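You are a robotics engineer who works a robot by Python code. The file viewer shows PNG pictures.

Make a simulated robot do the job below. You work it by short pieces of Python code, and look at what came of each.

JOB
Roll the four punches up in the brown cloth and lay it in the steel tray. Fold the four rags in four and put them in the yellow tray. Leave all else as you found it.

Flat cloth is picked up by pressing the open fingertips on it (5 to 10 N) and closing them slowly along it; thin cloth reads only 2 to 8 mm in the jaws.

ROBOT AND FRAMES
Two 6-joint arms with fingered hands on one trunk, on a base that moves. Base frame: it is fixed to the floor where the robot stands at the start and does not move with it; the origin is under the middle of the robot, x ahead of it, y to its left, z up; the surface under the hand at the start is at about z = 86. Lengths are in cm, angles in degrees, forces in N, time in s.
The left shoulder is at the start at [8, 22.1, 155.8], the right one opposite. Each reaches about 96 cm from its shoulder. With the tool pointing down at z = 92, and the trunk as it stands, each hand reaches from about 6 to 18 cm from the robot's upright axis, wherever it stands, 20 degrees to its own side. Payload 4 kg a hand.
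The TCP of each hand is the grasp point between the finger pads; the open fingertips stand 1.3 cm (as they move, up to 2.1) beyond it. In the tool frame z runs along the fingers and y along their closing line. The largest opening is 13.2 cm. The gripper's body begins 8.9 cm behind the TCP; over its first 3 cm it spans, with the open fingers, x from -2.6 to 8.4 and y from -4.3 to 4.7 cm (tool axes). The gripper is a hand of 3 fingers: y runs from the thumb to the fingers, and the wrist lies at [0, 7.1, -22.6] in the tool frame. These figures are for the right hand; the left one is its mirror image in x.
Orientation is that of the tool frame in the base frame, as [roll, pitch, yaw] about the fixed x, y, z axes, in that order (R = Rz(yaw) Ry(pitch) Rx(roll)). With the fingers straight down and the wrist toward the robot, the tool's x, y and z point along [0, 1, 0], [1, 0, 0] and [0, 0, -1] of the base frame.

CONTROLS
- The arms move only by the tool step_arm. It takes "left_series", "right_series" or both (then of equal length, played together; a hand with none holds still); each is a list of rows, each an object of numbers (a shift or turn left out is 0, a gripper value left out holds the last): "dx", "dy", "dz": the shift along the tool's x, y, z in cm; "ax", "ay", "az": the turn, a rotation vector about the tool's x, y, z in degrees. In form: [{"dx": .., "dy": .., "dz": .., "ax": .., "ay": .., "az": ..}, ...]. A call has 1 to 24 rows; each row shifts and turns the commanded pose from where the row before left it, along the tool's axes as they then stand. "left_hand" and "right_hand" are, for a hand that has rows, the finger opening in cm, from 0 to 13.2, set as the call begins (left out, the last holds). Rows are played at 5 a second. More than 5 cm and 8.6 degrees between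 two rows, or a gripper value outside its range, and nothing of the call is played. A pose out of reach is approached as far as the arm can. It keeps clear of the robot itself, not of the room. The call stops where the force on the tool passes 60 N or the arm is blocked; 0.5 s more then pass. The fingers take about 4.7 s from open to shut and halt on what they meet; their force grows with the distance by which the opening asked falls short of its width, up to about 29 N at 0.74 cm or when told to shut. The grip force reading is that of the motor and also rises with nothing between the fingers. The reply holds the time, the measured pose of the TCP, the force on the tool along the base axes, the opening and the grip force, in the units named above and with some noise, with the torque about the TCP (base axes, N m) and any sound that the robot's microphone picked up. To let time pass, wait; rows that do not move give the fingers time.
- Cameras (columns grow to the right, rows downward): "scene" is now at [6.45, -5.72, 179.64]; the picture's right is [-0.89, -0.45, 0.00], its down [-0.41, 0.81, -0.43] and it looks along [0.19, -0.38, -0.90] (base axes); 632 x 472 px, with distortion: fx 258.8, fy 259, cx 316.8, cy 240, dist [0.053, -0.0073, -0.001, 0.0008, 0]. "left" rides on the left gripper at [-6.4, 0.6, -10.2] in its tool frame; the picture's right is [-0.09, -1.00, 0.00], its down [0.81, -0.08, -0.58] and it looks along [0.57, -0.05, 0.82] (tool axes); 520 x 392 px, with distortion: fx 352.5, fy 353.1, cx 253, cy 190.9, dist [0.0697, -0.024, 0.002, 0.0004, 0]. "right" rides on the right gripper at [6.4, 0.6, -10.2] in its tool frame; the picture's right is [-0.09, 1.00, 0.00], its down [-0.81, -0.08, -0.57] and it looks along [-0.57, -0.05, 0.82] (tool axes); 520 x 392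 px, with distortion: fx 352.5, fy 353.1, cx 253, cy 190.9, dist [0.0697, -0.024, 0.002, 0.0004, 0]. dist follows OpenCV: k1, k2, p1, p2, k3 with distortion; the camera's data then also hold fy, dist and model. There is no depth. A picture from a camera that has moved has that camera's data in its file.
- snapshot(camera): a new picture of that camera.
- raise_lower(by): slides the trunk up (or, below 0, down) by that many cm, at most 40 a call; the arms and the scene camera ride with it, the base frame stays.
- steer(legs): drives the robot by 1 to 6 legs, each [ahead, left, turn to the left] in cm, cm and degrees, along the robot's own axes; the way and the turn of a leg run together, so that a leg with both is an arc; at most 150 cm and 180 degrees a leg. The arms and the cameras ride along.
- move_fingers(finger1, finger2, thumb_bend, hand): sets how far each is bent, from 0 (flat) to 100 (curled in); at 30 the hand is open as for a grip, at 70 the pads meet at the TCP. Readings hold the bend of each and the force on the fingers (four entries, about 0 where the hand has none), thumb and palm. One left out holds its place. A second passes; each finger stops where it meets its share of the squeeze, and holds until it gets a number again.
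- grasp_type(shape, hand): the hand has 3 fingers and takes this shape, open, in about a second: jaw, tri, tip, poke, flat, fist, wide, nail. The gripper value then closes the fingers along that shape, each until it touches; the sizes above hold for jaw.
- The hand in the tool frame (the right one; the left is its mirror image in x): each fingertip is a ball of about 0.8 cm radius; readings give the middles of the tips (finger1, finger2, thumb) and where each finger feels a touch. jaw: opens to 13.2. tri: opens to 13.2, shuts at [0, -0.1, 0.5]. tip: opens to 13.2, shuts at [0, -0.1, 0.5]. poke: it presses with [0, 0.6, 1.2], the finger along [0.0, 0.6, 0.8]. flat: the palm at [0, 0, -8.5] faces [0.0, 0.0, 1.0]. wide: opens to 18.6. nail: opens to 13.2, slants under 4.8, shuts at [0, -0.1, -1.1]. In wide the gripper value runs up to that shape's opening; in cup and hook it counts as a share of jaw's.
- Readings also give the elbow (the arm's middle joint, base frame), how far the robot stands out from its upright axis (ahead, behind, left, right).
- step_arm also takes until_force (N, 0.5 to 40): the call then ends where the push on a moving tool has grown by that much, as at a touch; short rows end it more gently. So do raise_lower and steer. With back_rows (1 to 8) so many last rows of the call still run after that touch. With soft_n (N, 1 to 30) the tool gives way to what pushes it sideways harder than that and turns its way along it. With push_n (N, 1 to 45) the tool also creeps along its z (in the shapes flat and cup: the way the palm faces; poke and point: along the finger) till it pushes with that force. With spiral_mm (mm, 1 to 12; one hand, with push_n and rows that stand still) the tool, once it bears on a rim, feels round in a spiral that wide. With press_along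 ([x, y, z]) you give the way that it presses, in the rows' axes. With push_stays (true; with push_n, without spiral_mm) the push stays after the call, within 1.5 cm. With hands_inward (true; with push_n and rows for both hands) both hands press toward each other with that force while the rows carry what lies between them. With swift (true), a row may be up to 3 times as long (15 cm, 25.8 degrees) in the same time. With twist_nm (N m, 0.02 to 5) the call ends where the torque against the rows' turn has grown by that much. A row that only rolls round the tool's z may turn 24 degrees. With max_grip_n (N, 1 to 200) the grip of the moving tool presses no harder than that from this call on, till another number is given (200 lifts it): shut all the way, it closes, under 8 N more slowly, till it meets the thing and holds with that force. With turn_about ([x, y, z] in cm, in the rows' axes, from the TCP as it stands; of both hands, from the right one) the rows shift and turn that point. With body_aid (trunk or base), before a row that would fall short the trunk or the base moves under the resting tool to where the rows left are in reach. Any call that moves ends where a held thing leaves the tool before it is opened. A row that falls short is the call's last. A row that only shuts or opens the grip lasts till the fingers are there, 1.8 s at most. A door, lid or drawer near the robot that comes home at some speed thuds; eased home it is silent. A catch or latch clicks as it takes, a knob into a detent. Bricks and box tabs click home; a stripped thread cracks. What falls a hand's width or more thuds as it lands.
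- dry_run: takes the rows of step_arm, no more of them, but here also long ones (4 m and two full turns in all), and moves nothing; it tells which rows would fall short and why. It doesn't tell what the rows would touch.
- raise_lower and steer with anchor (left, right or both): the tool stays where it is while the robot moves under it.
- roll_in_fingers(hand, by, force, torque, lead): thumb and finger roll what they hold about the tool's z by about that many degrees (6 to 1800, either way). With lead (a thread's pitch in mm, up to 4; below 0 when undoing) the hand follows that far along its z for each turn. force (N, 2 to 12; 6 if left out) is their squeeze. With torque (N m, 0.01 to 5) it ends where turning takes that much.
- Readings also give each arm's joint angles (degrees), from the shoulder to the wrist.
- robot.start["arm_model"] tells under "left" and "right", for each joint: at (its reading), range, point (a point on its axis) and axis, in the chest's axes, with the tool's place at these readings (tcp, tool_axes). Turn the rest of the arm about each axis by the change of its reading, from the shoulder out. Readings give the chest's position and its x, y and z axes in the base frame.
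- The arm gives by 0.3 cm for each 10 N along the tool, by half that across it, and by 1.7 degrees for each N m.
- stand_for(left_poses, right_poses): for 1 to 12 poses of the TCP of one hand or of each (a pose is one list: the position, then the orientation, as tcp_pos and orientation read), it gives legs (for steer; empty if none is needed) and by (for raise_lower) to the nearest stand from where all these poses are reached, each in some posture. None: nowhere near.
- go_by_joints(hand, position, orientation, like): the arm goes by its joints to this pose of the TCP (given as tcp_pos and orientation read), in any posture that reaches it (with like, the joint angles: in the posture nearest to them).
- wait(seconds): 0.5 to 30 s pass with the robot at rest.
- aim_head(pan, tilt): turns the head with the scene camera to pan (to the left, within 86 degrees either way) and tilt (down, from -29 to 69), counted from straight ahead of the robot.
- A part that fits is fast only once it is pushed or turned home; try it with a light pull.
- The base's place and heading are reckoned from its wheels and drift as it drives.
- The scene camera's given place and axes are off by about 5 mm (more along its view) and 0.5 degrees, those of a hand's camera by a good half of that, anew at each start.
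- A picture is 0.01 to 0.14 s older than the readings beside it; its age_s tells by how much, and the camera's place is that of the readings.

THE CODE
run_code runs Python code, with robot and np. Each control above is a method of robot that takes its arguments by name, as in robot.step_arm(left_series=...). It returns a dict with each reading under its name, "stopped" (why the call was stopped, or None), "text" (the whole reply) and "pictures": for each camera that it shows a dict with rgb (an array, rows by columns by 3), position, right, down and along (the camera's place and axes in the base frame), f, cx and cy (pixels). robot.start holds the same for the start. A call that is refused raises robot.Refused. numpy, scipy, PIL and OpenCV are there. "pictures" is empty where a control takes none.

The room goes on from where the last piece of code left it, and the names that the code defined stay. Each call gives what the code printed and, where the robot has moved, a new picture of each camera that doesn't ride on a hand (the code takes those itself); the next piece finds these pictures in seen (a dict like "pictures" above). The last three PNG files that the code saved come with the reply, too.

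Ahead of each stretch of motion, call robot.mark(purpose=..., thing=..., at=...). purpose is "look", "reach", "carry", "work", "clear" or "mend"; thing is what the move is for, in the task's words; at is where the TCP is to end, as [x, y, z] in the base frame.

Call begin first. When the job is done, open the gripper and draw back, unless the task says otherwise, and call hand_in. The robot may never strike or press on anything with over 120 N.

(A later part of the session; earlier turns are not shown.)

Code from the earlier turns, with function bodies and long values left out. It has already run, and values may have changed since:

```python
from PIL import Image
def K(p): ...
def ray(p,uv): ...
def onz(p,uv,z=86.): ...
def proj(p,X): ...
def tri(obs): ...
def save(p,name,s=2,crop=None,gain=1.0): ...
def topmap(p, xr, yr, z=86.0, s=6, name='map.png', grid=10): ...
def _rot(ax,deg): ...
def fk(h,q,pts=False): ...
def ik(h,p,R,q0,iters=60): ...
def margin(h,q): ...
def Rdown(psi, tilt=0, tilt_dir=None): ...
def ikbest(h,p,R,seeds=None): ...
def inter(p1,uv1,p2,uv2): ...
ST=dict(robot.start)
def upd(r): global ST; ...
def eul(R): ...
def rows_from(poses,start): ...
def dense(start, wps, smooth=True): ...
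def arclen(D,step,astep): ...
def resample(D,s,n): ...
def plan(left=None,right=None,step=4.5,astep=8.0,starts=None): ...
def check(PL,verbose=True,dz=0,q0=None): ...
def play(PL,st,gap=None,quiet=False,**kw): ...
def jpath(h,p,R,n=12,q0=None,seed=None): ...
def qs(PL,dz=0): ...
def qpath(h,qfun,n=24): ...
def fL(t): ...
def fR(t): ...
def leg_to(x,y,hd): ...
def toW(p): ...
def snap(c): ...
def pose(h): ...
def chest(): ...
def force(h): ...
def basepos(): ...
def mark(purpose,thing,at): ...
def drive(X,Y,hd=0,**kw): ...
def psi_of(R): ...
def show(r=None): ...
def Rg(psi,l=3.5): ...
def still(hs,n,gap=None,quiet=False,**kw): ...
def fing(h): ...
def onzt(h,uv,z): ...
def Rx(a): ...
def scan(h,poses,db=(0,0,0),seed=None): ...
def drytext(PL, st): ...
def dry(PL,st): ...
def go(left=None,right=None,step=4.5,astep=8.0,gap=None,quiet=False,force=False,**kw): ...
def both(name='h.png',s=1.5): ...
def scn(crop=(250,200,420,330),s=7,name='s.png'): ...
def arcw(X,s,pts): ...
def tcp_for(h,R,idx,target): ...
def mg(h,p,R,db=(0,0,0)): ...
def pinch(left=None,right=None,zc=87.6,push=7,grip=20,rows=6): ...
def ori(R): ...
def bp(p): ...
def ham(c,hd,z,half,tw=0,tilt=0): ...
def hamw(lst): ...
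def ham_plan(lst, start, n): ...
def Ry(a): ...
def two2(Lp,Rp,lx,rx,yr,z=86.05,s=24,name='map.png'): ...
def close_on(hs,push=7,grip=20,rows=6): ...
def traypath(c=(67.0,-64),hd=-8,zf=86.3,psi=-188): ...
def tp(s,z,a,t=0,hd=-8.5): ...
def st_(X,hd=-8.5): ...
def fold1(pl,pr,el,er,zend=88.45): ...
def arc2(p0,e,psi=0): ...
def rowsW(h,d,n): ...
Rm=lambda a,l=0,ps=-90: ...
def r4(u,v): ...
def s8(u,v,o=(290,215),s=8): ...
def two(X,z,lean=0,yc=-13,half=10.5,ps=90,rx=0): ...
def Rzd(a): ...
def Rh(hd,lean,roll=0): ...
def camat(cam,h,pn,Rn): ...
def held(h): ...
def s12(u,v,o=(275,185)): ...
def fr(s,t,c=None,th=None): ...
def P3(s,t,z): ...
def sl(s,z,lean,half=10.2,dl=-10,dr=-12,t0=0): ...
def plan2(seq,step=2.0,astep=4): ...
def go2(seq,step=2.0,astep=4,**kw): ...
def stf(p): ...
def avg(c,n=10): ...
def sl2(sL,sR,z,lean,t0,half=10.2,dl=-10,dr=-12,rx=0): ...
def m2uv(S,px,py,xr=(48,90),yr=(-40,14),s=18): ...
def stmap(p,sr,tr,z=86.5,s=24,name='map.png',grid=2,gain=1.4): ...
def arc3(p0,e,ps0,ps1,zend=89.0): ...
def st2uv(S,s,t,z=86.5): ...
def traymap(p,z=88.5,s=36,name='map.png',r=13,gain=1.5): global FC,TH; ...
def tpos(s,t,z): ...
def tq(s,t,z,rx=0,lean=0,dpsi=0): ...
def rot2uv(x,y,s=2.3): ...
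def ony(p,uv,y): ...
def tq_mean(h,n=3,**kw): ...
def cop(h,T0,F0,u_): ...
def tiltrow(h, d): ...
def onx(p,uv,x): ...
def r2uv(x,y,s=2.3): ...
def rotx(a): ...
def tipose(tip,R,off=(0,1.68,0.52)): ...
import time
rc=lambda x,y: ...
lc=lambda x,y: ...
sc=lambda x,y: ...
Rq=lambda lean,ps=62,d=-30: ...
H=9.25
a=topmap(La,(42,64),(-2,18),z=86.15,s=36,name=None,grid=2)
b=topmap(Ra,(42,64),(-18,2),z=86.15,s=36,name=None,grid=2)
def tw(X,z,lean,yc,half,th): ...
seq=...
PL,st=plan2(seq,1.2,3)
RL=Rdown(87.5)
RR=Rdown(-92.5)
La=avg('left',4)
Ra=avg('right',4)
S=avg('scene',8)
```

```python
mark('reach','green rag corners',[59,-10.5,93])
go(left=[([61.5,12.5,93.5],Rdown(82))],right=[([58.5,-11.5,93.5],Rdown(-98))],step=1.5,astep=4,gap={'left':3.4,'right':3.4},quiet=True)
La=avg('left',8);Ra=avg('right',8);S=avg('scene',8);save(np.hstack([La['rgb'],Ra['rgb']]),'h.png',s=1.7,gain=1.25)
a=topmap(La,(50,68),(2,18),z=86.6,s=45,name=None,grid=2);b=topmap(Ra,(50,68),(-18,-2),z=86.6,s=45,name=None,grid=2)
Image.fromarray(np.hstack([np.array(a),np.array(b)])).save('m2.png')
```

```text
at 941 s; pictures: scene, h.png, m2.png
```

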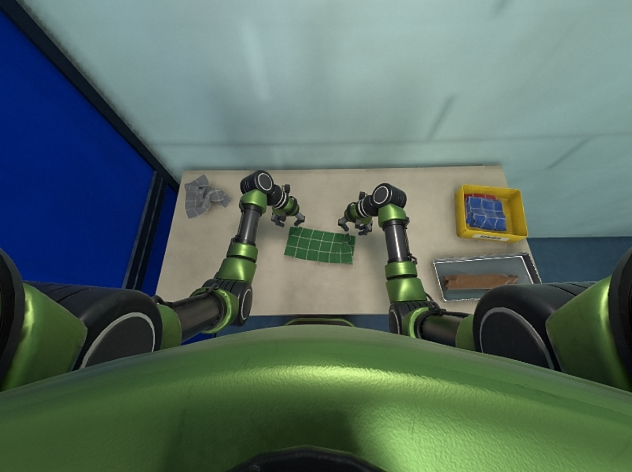

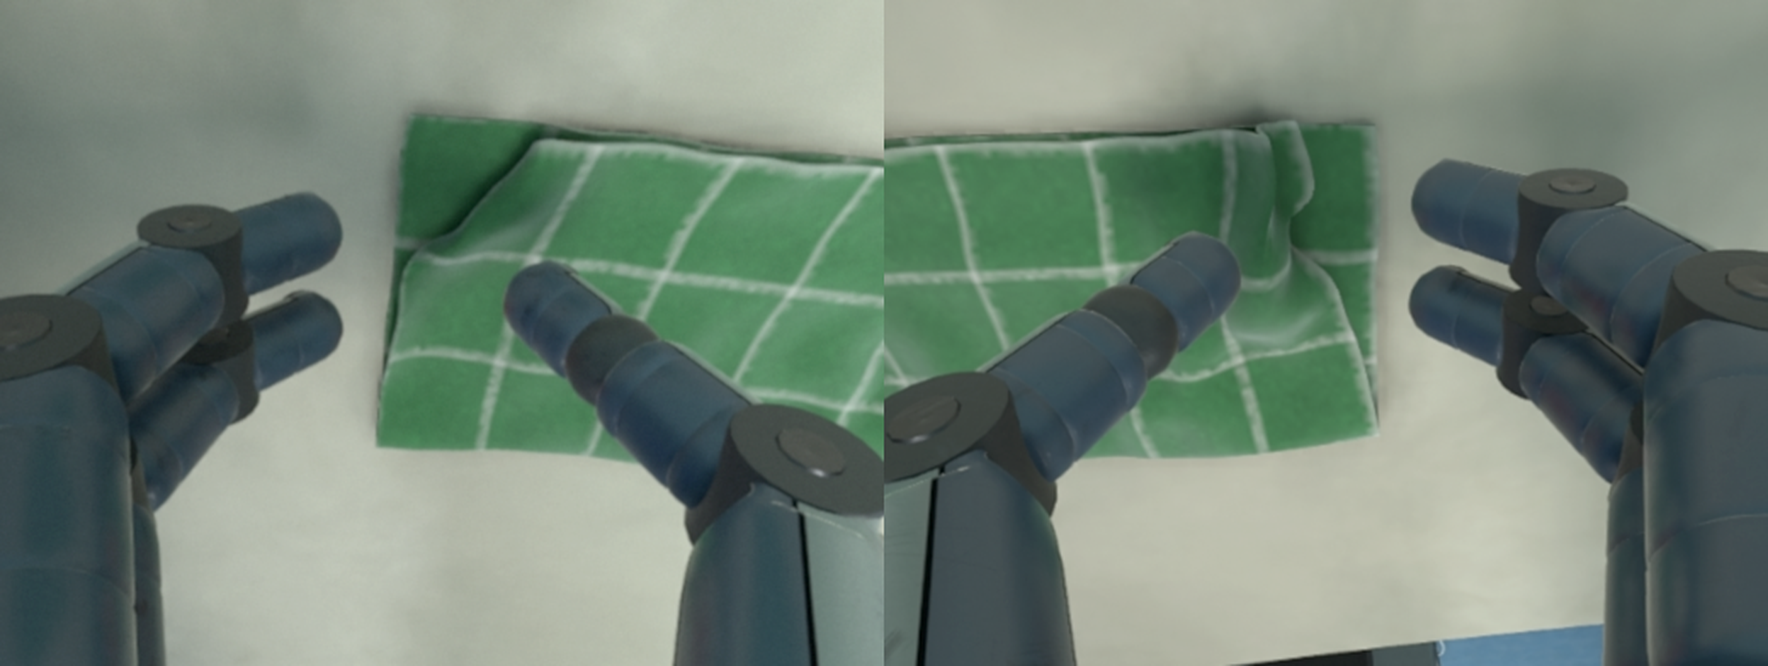

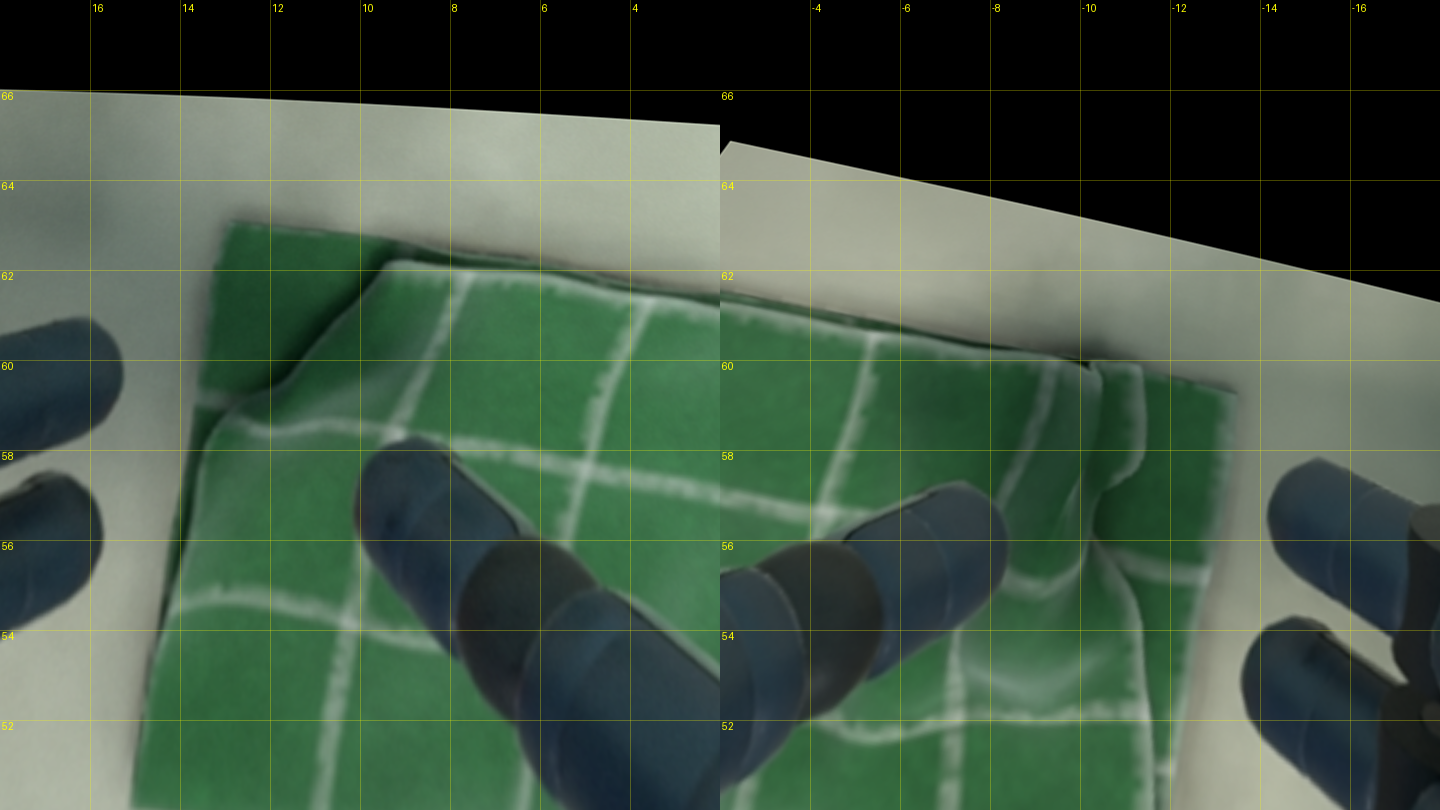

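```python
mark('reach','green rag',[53.6,-9.1,87.6])
Rp=Rdown(-97)
go(left=[([60,17,99],Rx(-22)@Ry(15)@Rdown(85)),([57,22,107],Rx(-62)@Ry(42)@Rdown(90))],right=[([55.5,-10.2,91.5],Rp),([53.7,-9.1,89.3],Rp)],step=2.5,astep=7,gap={'left':11},quiet=True)
pinch(right=([53.7,-9.1],Rp),rows=9)
print(held('right'))
mark('carry','green rag',[54,-7,93])
go(right=[([53.7,-8.8,90],Rp),([54,-7,93],Rp)],step=1.2)
print(held('right'));fing('right')
La=avg('left',4);Ra=avg('right',4);save(Ra,'r.png',s=2,gain=1.2)
Image.fromarray(np.rot90(La['rgb'],1)).resize((int(392*2.3),int(520*2.3)),Image.LANCZOS).save('l.png')
```

```text
pressed {'right': (array([53.74, -9.03, 87.52]), array([-1.62, -0.24,  9.3 ]))}
t=952.1 stop=None
 left [ 57.1   22.19 107.01] psi 90 z[ 0.67 -0.66 -0.35] F[-5.6   5.16  4.9 ] gap 10.90 grip 0.0
 right [53.8  -9.02 87.53] psi -97 z[ 0.    0.01 -1.  ] F[0.03 1.7  7.1 ] gap 0.00 grip 20.1
1.67
t=953.7 stop=None
 left [ 57.1   22.17 107.02] psi 90 z[ 0.67 -0.66 -0.35] F[-5.93  5.8   4.7 ] gap 10.90 grip 0.0
 right [53.88 -7.04 92.66] psi -97 z[-0.01 -0.   -1.  ] F[ 0.14  0.04 -0.9 ] gap 0.00 grip 20.1
1.67
right forces [0.0, 0.0, 0.1, 0.0, 0.0, 0.0] tips [[1.19, 0.39, 0.44], [-1.25, 0.46, 0.49], [0.01, -1.24, 0.41]] bend [71.0, 71.0, 68.0] touch [None, None, [-0.27, -0.92, 1.6]]
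at 954 s; pictures: scene, r.png, l.png
```

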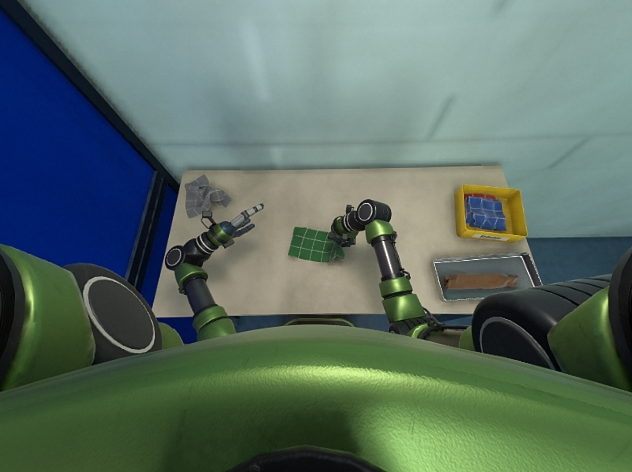

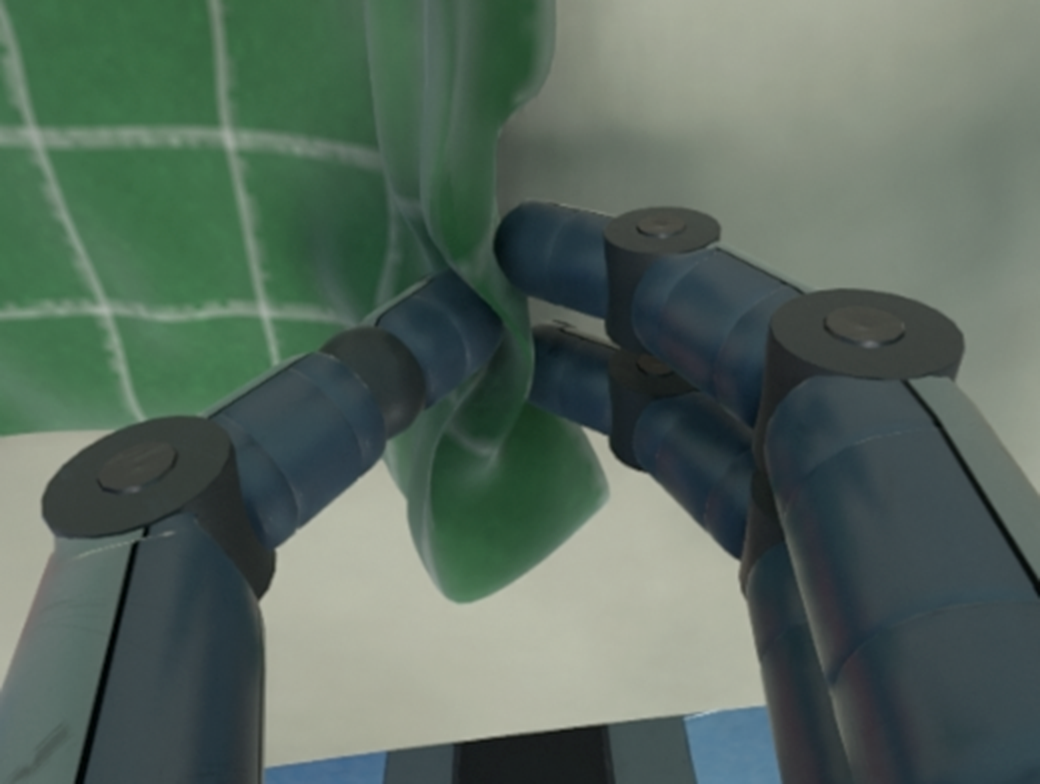

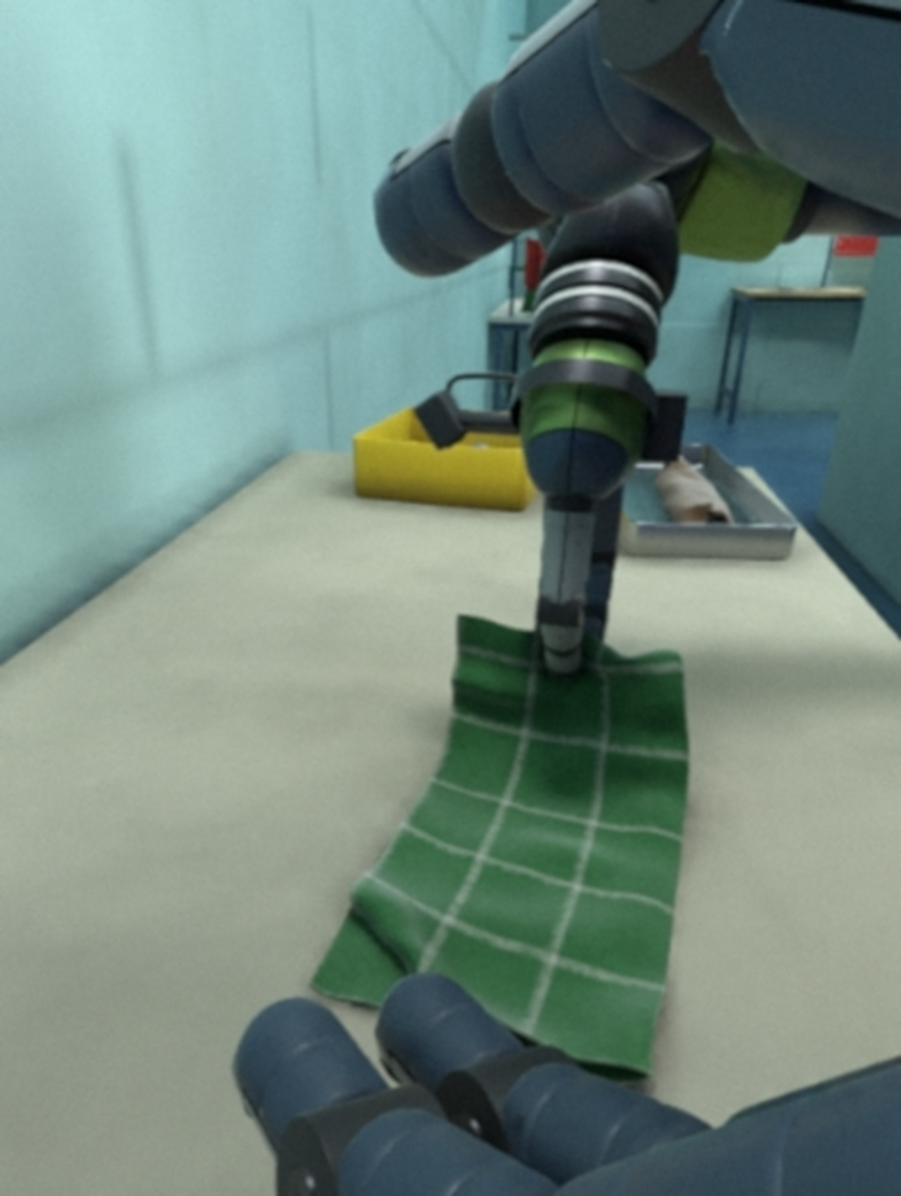

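```python
mark('carry','green rag',[58,-8,114])
W=[([54.5,-3,99],Rdown(-97,3,0)),([55.5,-2,106],Rdown(-100,12,-5)),([57,-5,111.5],Rdown(-105,18,-10)),([58,-8,114],Rdown(-110,20,-12))]
go(right=W,step=2.2,astep=5)
print(held('right'))
time.sleep(1.0)
La=avg('left',6);S=avg('scene',6)
Image.fromarray(np.rot90(La['rgb'],1)).resize((int(392*2.3),int(520*2.3)),Image.LANCZOS).save('l.png')
uvS=proj(S,[[58,-6,102]])[0];x0,y0=int(uvS[0])-40,int(uvS[1])-40
save(S,'s.png',s=9,crop=(x0,y0,x0+80,y0+80),gain=1.4)
```

```text
t=957.3 stop=None
 left [ 57.11  22.16 107.01] psi 90 z[ 0.67 -0.66 -0.35] F[-5.8   5.62  5.1 ] gap 10.90 grip 0.1
 right [ 58.11  -8.02 114.01] psi -110 z[ 0.34 -0.07 -0.94] F[ 0.26 -0.15 -1.2 ] gap 0.00 grip 19.6
1.5
at 959 s; pictures: scene, l.png, s.png
```

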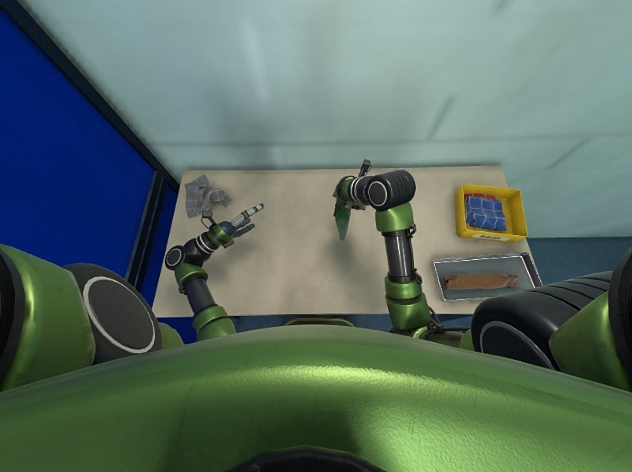

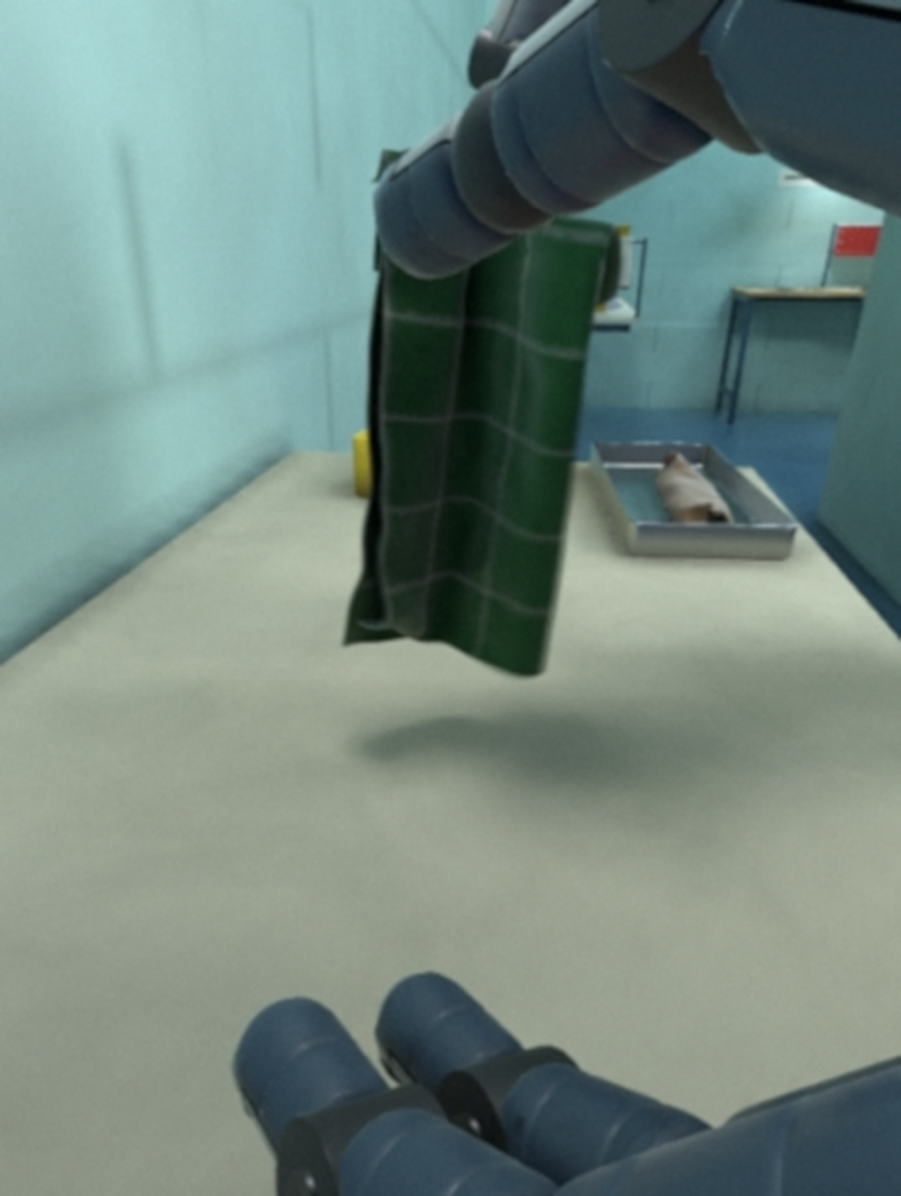

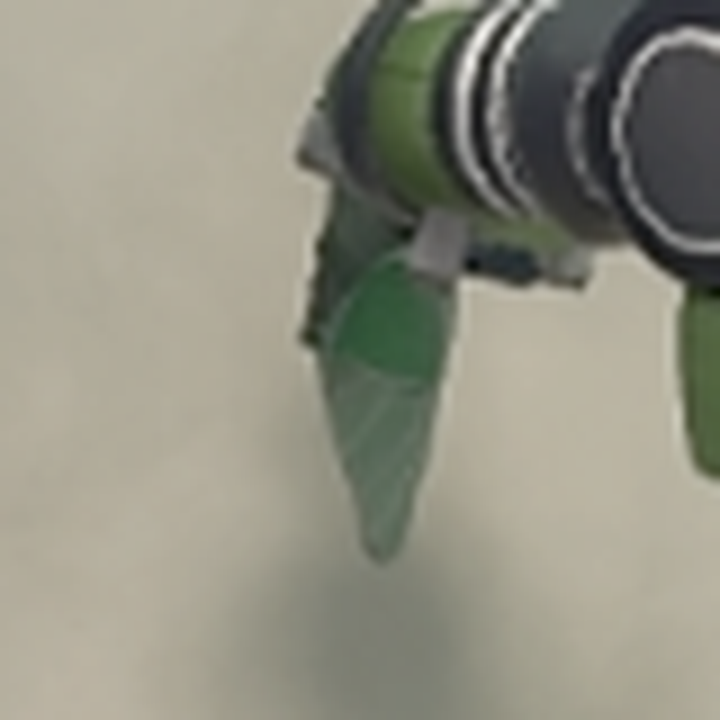

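```python
tgt=tp(-5.5,117.6,6);print(tgt[0])
mark('carry','green rag',tgt[0])
drive(9.68,-12,0)
show()
W=[([59,-33,118],Rdown(-130,20,-15)),([60,-48,119.5],Rdown(-160,15,-15)),([60.5,-58,119],Rdown(-182,9,-10)),tgt]
PL,st=plan(None,W,2.6,5);print(drytext(PL,st));check(PL)
```

```text
[np.float64(60.660412751509455), np.float64(-62.387048238787145), 117.6]
base [  9.53 -11.99   0.1 ] None
t=961.4 stop=None
 left [ 56.58   8.56 106.98] psi 90 z[ 0.67 -0.66 -0.35] F[-6.27  5.19  4.7 ] gap 10.90 grip 0.1
 right [ 57.6  -21.56 114.01] psi -109 z[ 0.34 -0.07 -0.94] F[ 0.11 -0.63 -1.6 ] gap 0.00 grip 20.4
every row is in reach
right rows 18 min margin 13 err 0.00 maxjump 4 end q [ 39.  17.   0. 111.  21. -86. 157.]
at 961 s; pictures: scene
```

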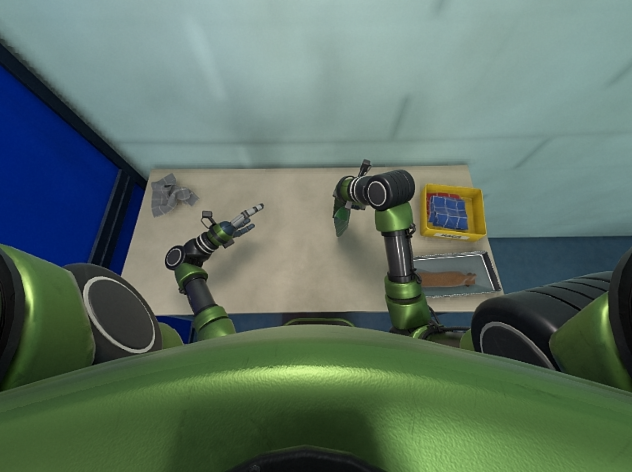

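```python
S0=avg('scene',10)
im0=traymap(S0,88)
go(right=W,step=2.6,astep=5)
print(held('right'))
time.sleep(1.5)
La=avg('left',6);S=avg('scene',6);Ra=avg('right',4)
Image.fromarray(np.rot90(La['rgb'],1)).crop((100,80,330,300)).resize((920,880),Image.LANCZOS).save('l.png')
save(Ra,'r.png',s=2,gain=1.2)
```

```text
t=969.0 stop=None
 left [ 56.56   8.36 107.03] psi 90 z[ 0.67 -0.66 -0.35] F[-6.22  5.28  4.5 ] gap 10.90 grip 0.1
 right [ 60.58 -62.64 117.51] psi 171 z[ 0.1  -0.01 -0.99] F[ 0.59 -0.79 -0.7 ] gap 0.00 grip 20.5
1.56
at 970 s; pictures: scene, map.png, l.png, r.png
```

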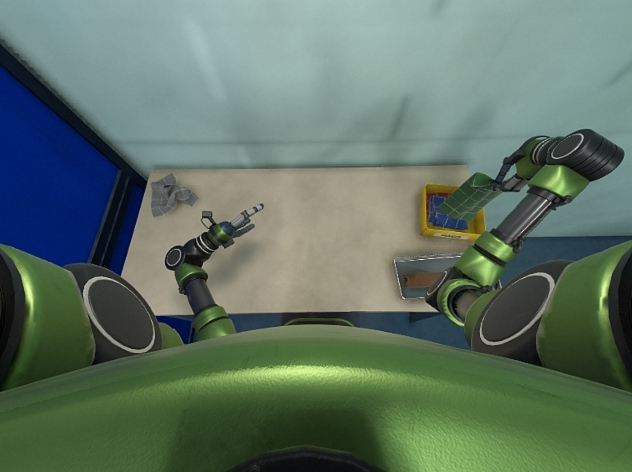

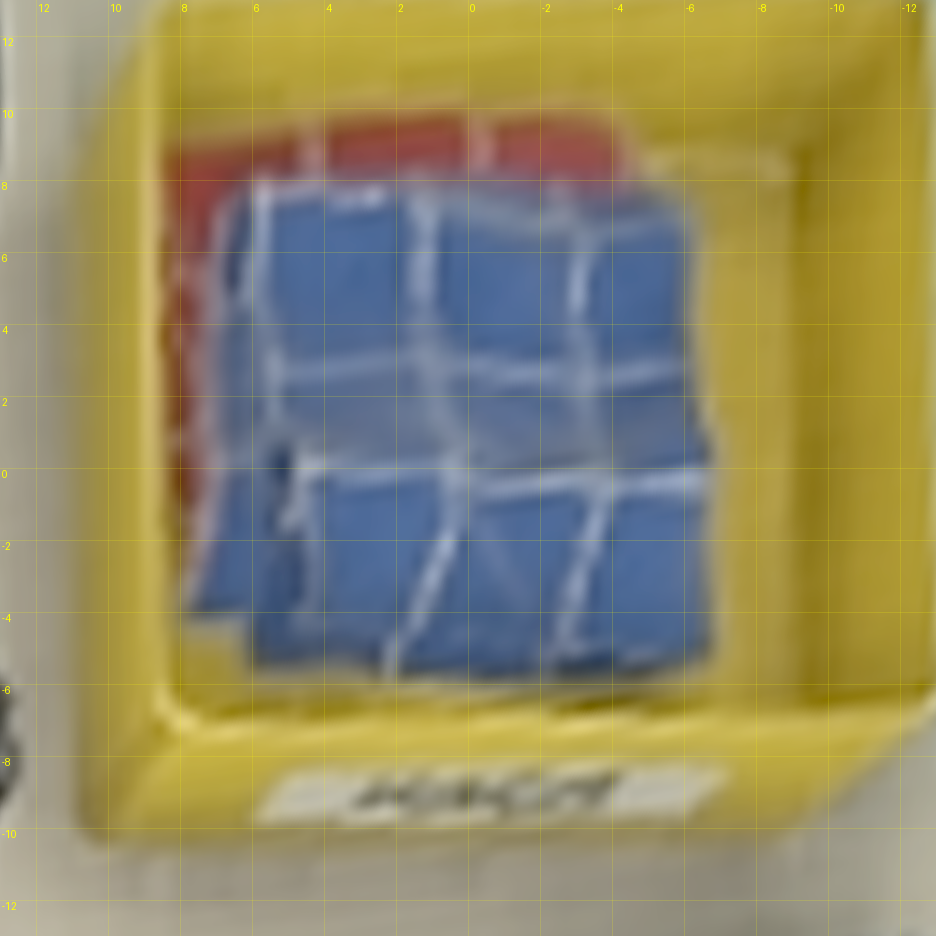

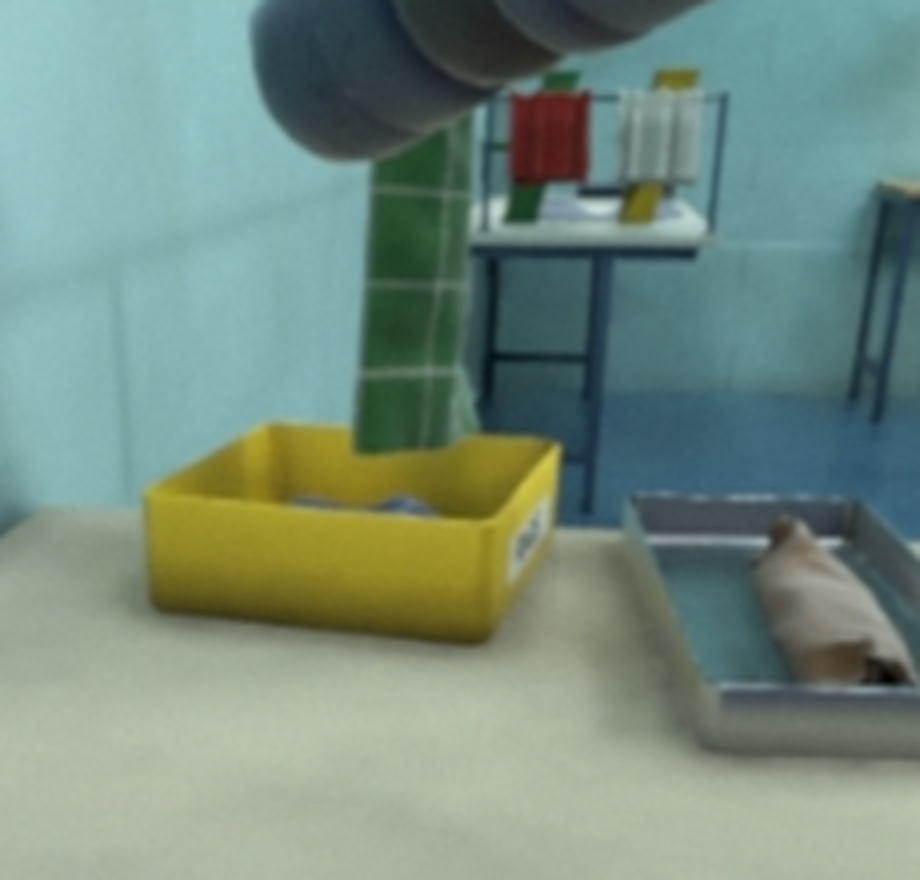

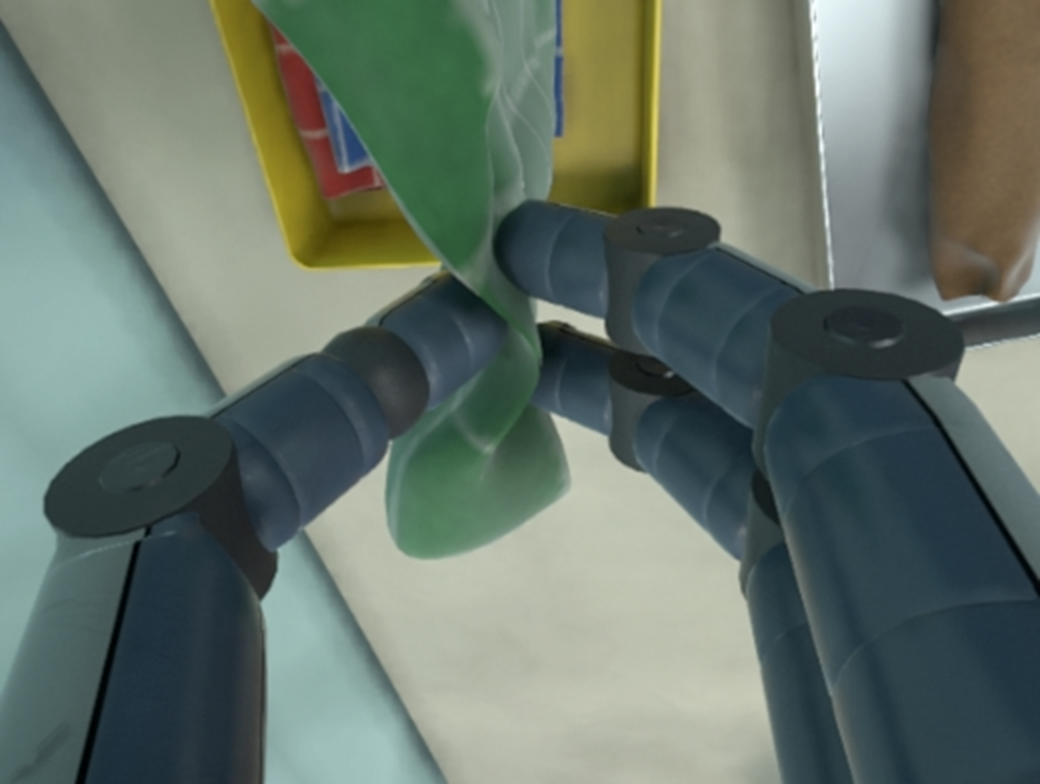

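```python
S=avg('scene',12);La=avg('left',10)
save(S,'s.png',s=10,crop=(415,160,515,245),gain=1.4)
lc=lambda x,y:rot2uv(100+x/4,80+y/4,1)
for q in [(357,450),(445,448),(480,432)]:
    print(q,[st_(ony(La,lc(*q),y)) for y in (-57,-62,-68)])
Image.fromarray(np.rot90(La['rgb'],1)).crop((160,100,250,220)).resize((900,1200),Image.LANCZOS).save('l.png')
```

```text
(357, 450) [array([-1.6,  6. , 94.6]), array([-0.1,  1.2, 93.4]), array([ 1.6, -4.6, 92. ])]
(445, 448) [array([-6.3,  5.3, 94.9]), array([-5.2,  0.4, 93.8]), array([-3.8, -5.4, 92.4])]
(480, 432) [array([-8.1,  5.1, 95.8]), array([-7.1,  0.2, 94.8]), array([-5.9, -5.7, 93.5])]
at 970 s; pictures: s.png, l.png
```

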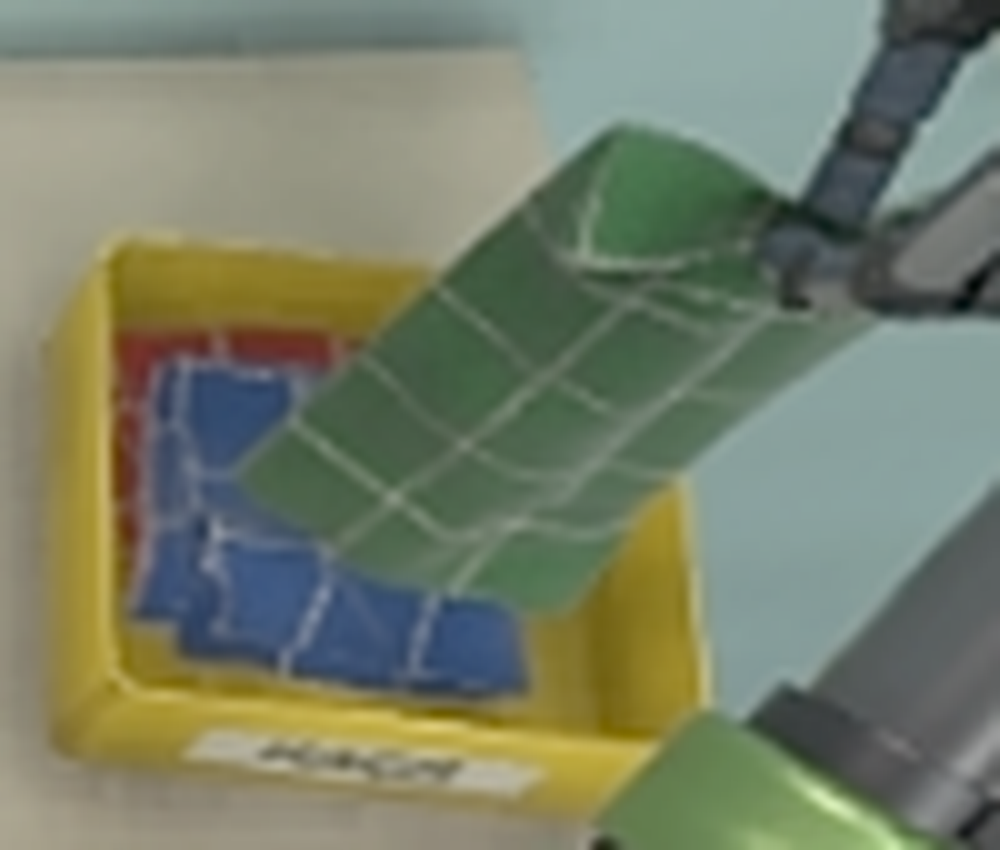

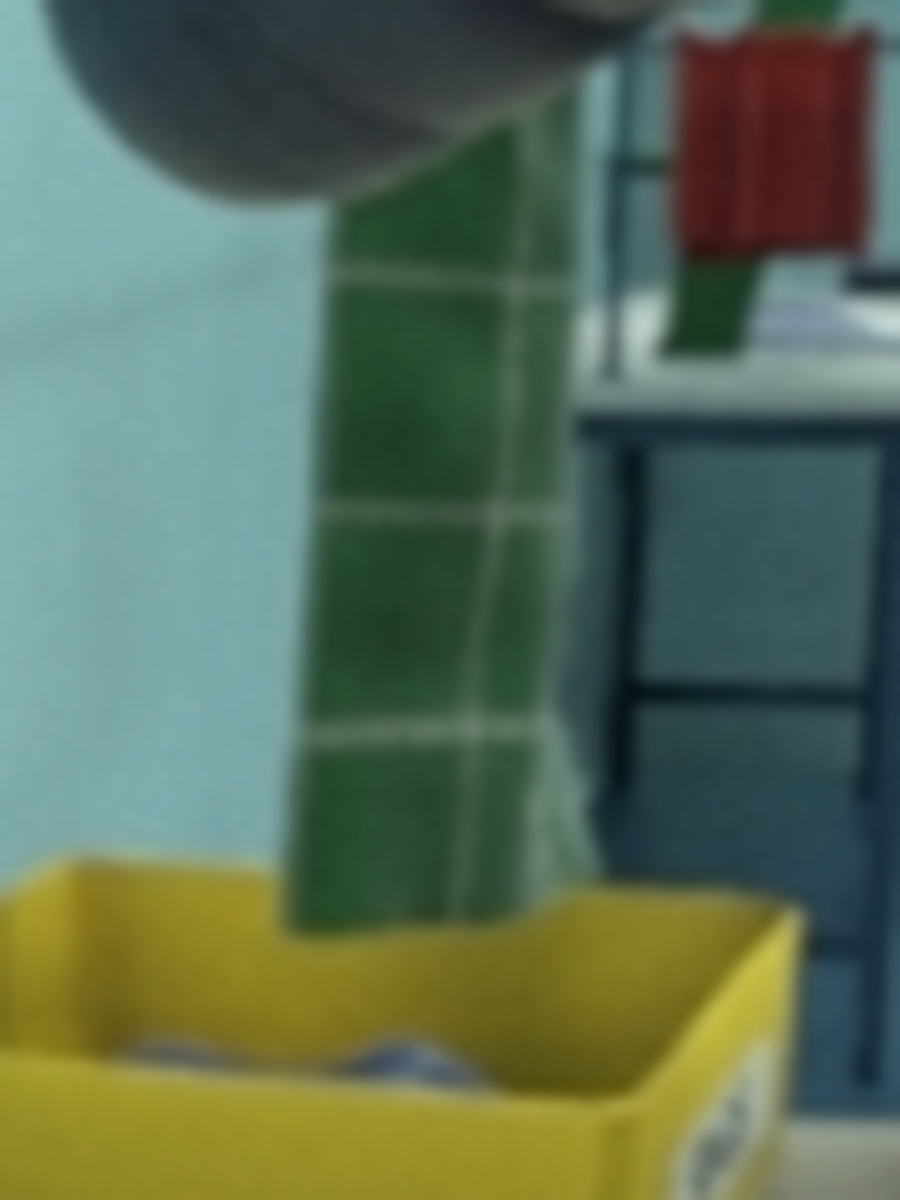

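```python
lc=lambda x,y:rot2uv(160+x/10,100+y/10,1)
sc=lambda x,y:(415+x/10,160+y/10)
for a,b in [((290,935),(235,480)),((455,925),(335,552)),((600,875),(570,610)),((530,915),(450,590)),((305,740),(290,415)),((470,733),(395,497))]:
    X,e=tri([(La,lc(*a)),(S,sc(*b))]);print(st_(X),np.round(e,2))
for q in [(170,1045),(420,1035)]: print([st_(ony(La,lc(*q),y)) for y in (-66,-70)])
```

```text
[-1.6  6.5 94.4] [0.01 0.01]
[-4.2  2.9 94.2] [0.2 0.2]
[-5.6 -5.2 93.9] [0.45 0.45]
[-4.9 -1.3 93.6] [0.25 0.25]
[-1.7  6.4 98.7] [0.23 0.23]
[-4.4  2.9 98.4] [0.26 0.26]
[array([ 4.1, -2.2, 89.4]), array([ 5.4, -6.1, 88.3])]
[array([-2.1, -3.1, 89.9]), array([-1.1, -7. , 88.9])]
at 970 s; pictures: none, as the robot has not moved
```

```python
def tp2(s,z,a,t=0,dp=0):
    p,R=tp(s,z,a,t);return (p,Rzd(dp)@R)
W=[tp2(-7.2,114.8,3,-0.5,6),tp2(-8.3,112.8,0,-0.7,10),tp2(-8.5,110.8,0,-0.7,10),tp2(-5.5,109.7,2,-0.7,9),tp2(-1.5,108.1,4,-0.6,7),tp2(2.6,105.4,5,-0.5,5),tp2(5.4,102.0,4,-0.5,3)]
mark('work','green rag',W[-1][0])
PL,st=plan(None,W,1.1,3);print(drytext(PL,st));check(PL)
go(right=W,step=1.1,astep=3)
print(held('right'))
La=avg('left',6);S=avg('scene',10);Ra=avg('right',4)
Image.fromarray(np.rot90(La['rgb'],1)).crop((100,80,330,300)).resize((920,880),Image.LANCZOS).save('l.png')
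save(Ra,'r.png',s=2,gain=1.2)
traymap(S,89);
```

```text
every row is in reach
right rows 23 min margin 18 err 0.02 maxjump 3 end q [ 33.  26.   0.  70.  22. -58. 147.]
t=976.1 stop=None
 left [ 56.57   8.35 107.02] psi 90 z[ 0.67 -0.66 -0.35] F[-5.9   5.44  5.1 ] gap 10.90 grip 0.0
 right [ 71.38 -64.4  102.03] psi 174 z[ 0.07 -0.01 -1.  ] F[ 0.45 -1.05 -0.6 ] gap 0.00 grip 19.9
1.56
at 976 s; pictures: scene, l.png, r.png, map.png
```

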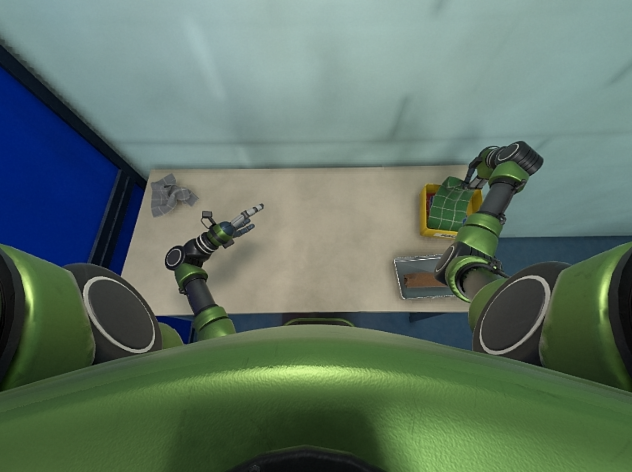

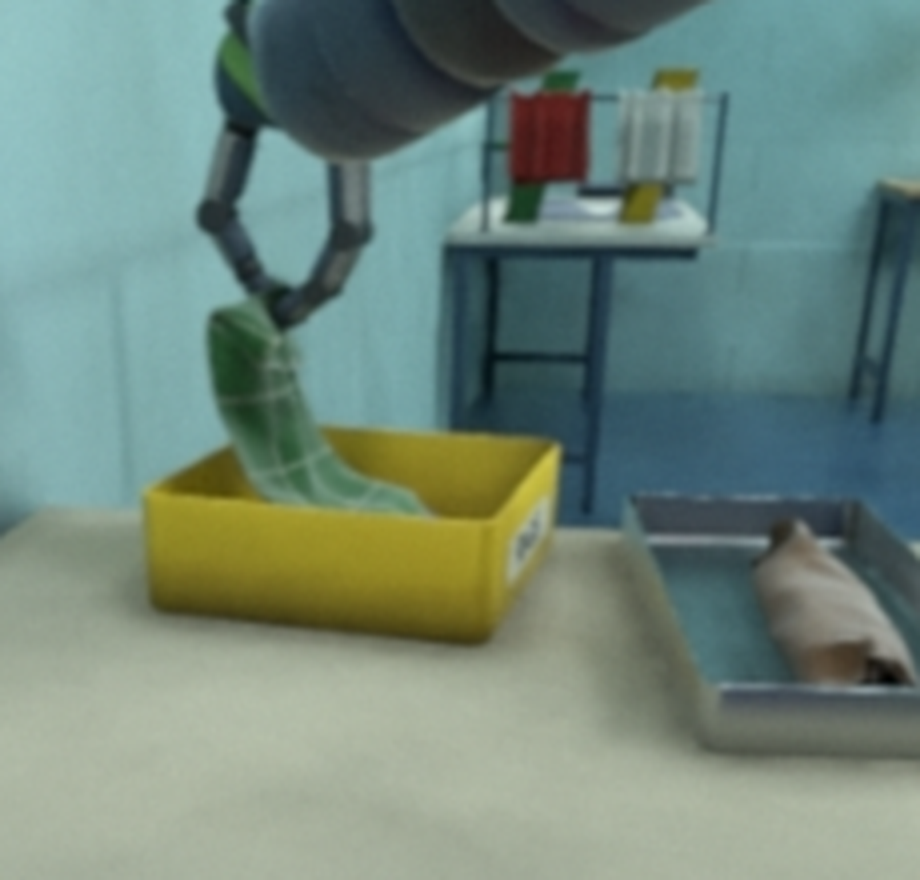

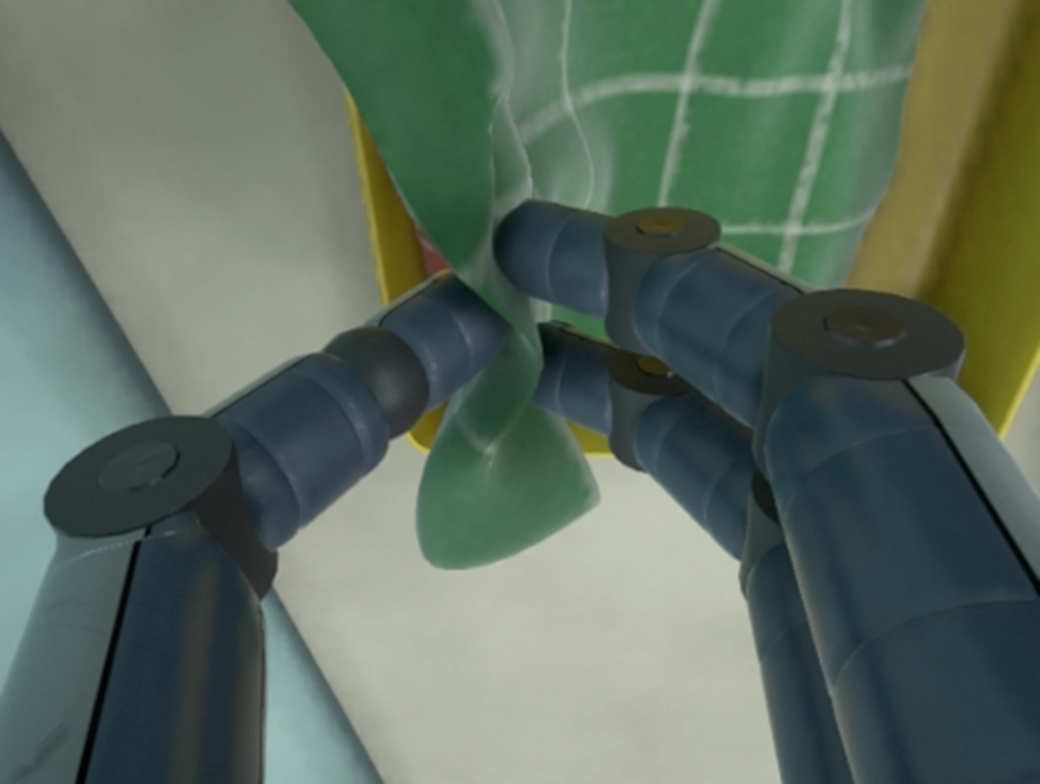

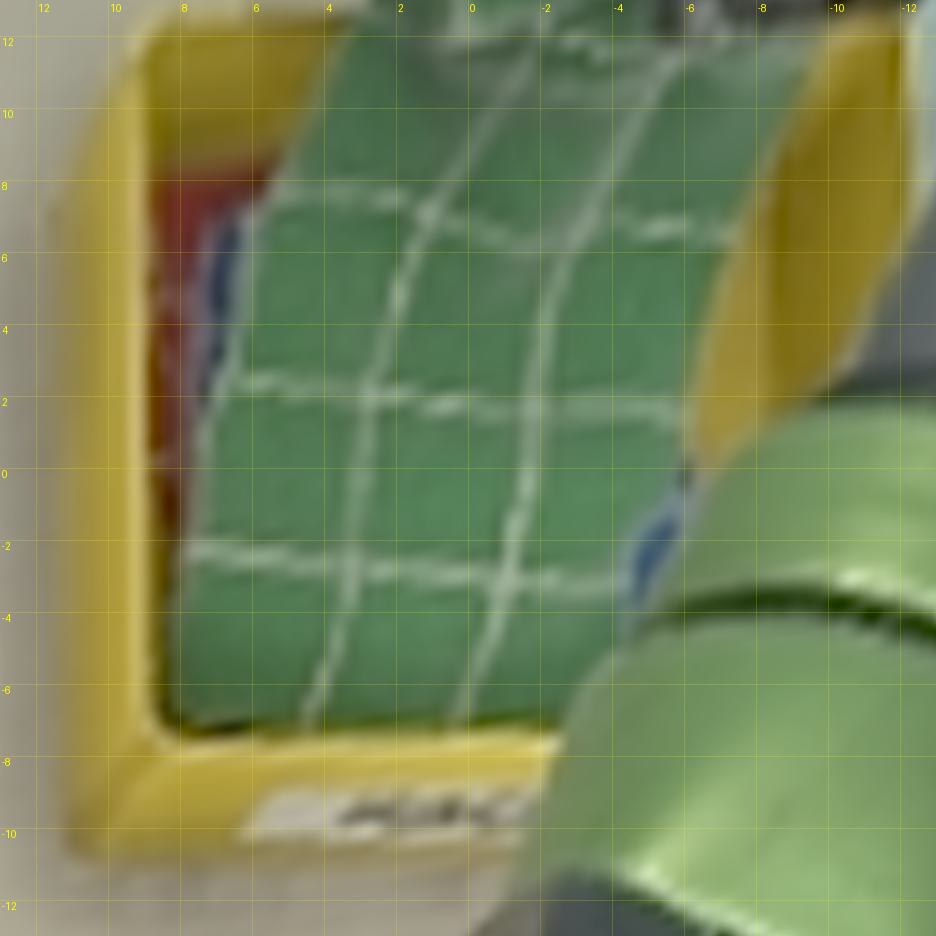

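```python
Ra=avg('right',8)
traymap(Ra,89.2,gain=1.1);
for q in [(910,72),(835,80),(688,82),(570,100),(872,213),(790,230),(660,228)]:
    print(q,[st_(onz(Ra,(q[0]/2,q[1]/2),z)) for z in (87.5,89,90.5)])
lc=lambda x,y:rot2uv(100+x/4,80+y/4,1)
for q in [(255,475),(222,400),(210,320),(330,455),(385,485),(290,500)]:
    print(q,[st_(ony(La,lc(*q),y)) for y in (-57,-63)])
```

```text
(910, 72) [array([-6.2, -1.3, 87.5]), array([-5.6, -1.7, 89. ]), array([-4.9, -2. , 90.5])]
(835, 80) [array([-4. , -1.2, 87.5]), array([-3.5, -1.5, 89. ]), array([-3. , -1.9, 90.5])]
(688, 82) [array([ 0.5, -1.3, 87.5]), array([ 0.7, -1.7, 89. ]), array([ 1. , -2. , 90.5])]
(570, 100) [array([ 4.2, -0.9, 87.5]), array([ 4.3, -1.3, 89. ]), array([ 4.3, -1.6, 90.5])]
(872, 213) [array([-6.3,  3.2, 87.5]), array([-5.6,  2.6, 89. ]), array([-5. ,  2. , 90.5])]
(790, 230) [array([-3.6,  3.8, 87.5]), array([-3.2,  3.1, 89. ]), array([-2.7,  2.5, 90.5])]
(660, 228) [array([ 0.9,  3.6, 87.5]), array([ 1.1,  3. , 89. ]), array([ 1.3,  2.3, 90.5])]
(255, 475) [array([ 4.1,  6.9, 92.9]), array([ 6.3,  1.1, 91.4])]
(222, 400) [array([ 5.8,  7.1, 96.9]), array([ 8.1,  1.4, 95.7])]
(210, 320) [array([  6.3,   7.2, 101.1]), array([  8.7,   1.5, 100.2])]
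(330, 455) [array([-0.1,  6.3, 94.2]), array([ 1.8,  0.5, 92.8])]
(385, 485) [array([-3.1,  5.8, 92.7]), array([-1.5, -0. , 91.2])]
(290, 500) [array([ 2.1,  6.6, 91.6]), array([ 4.2,  0.8, 90. ])]
at 976 s; pictures: map.png
```

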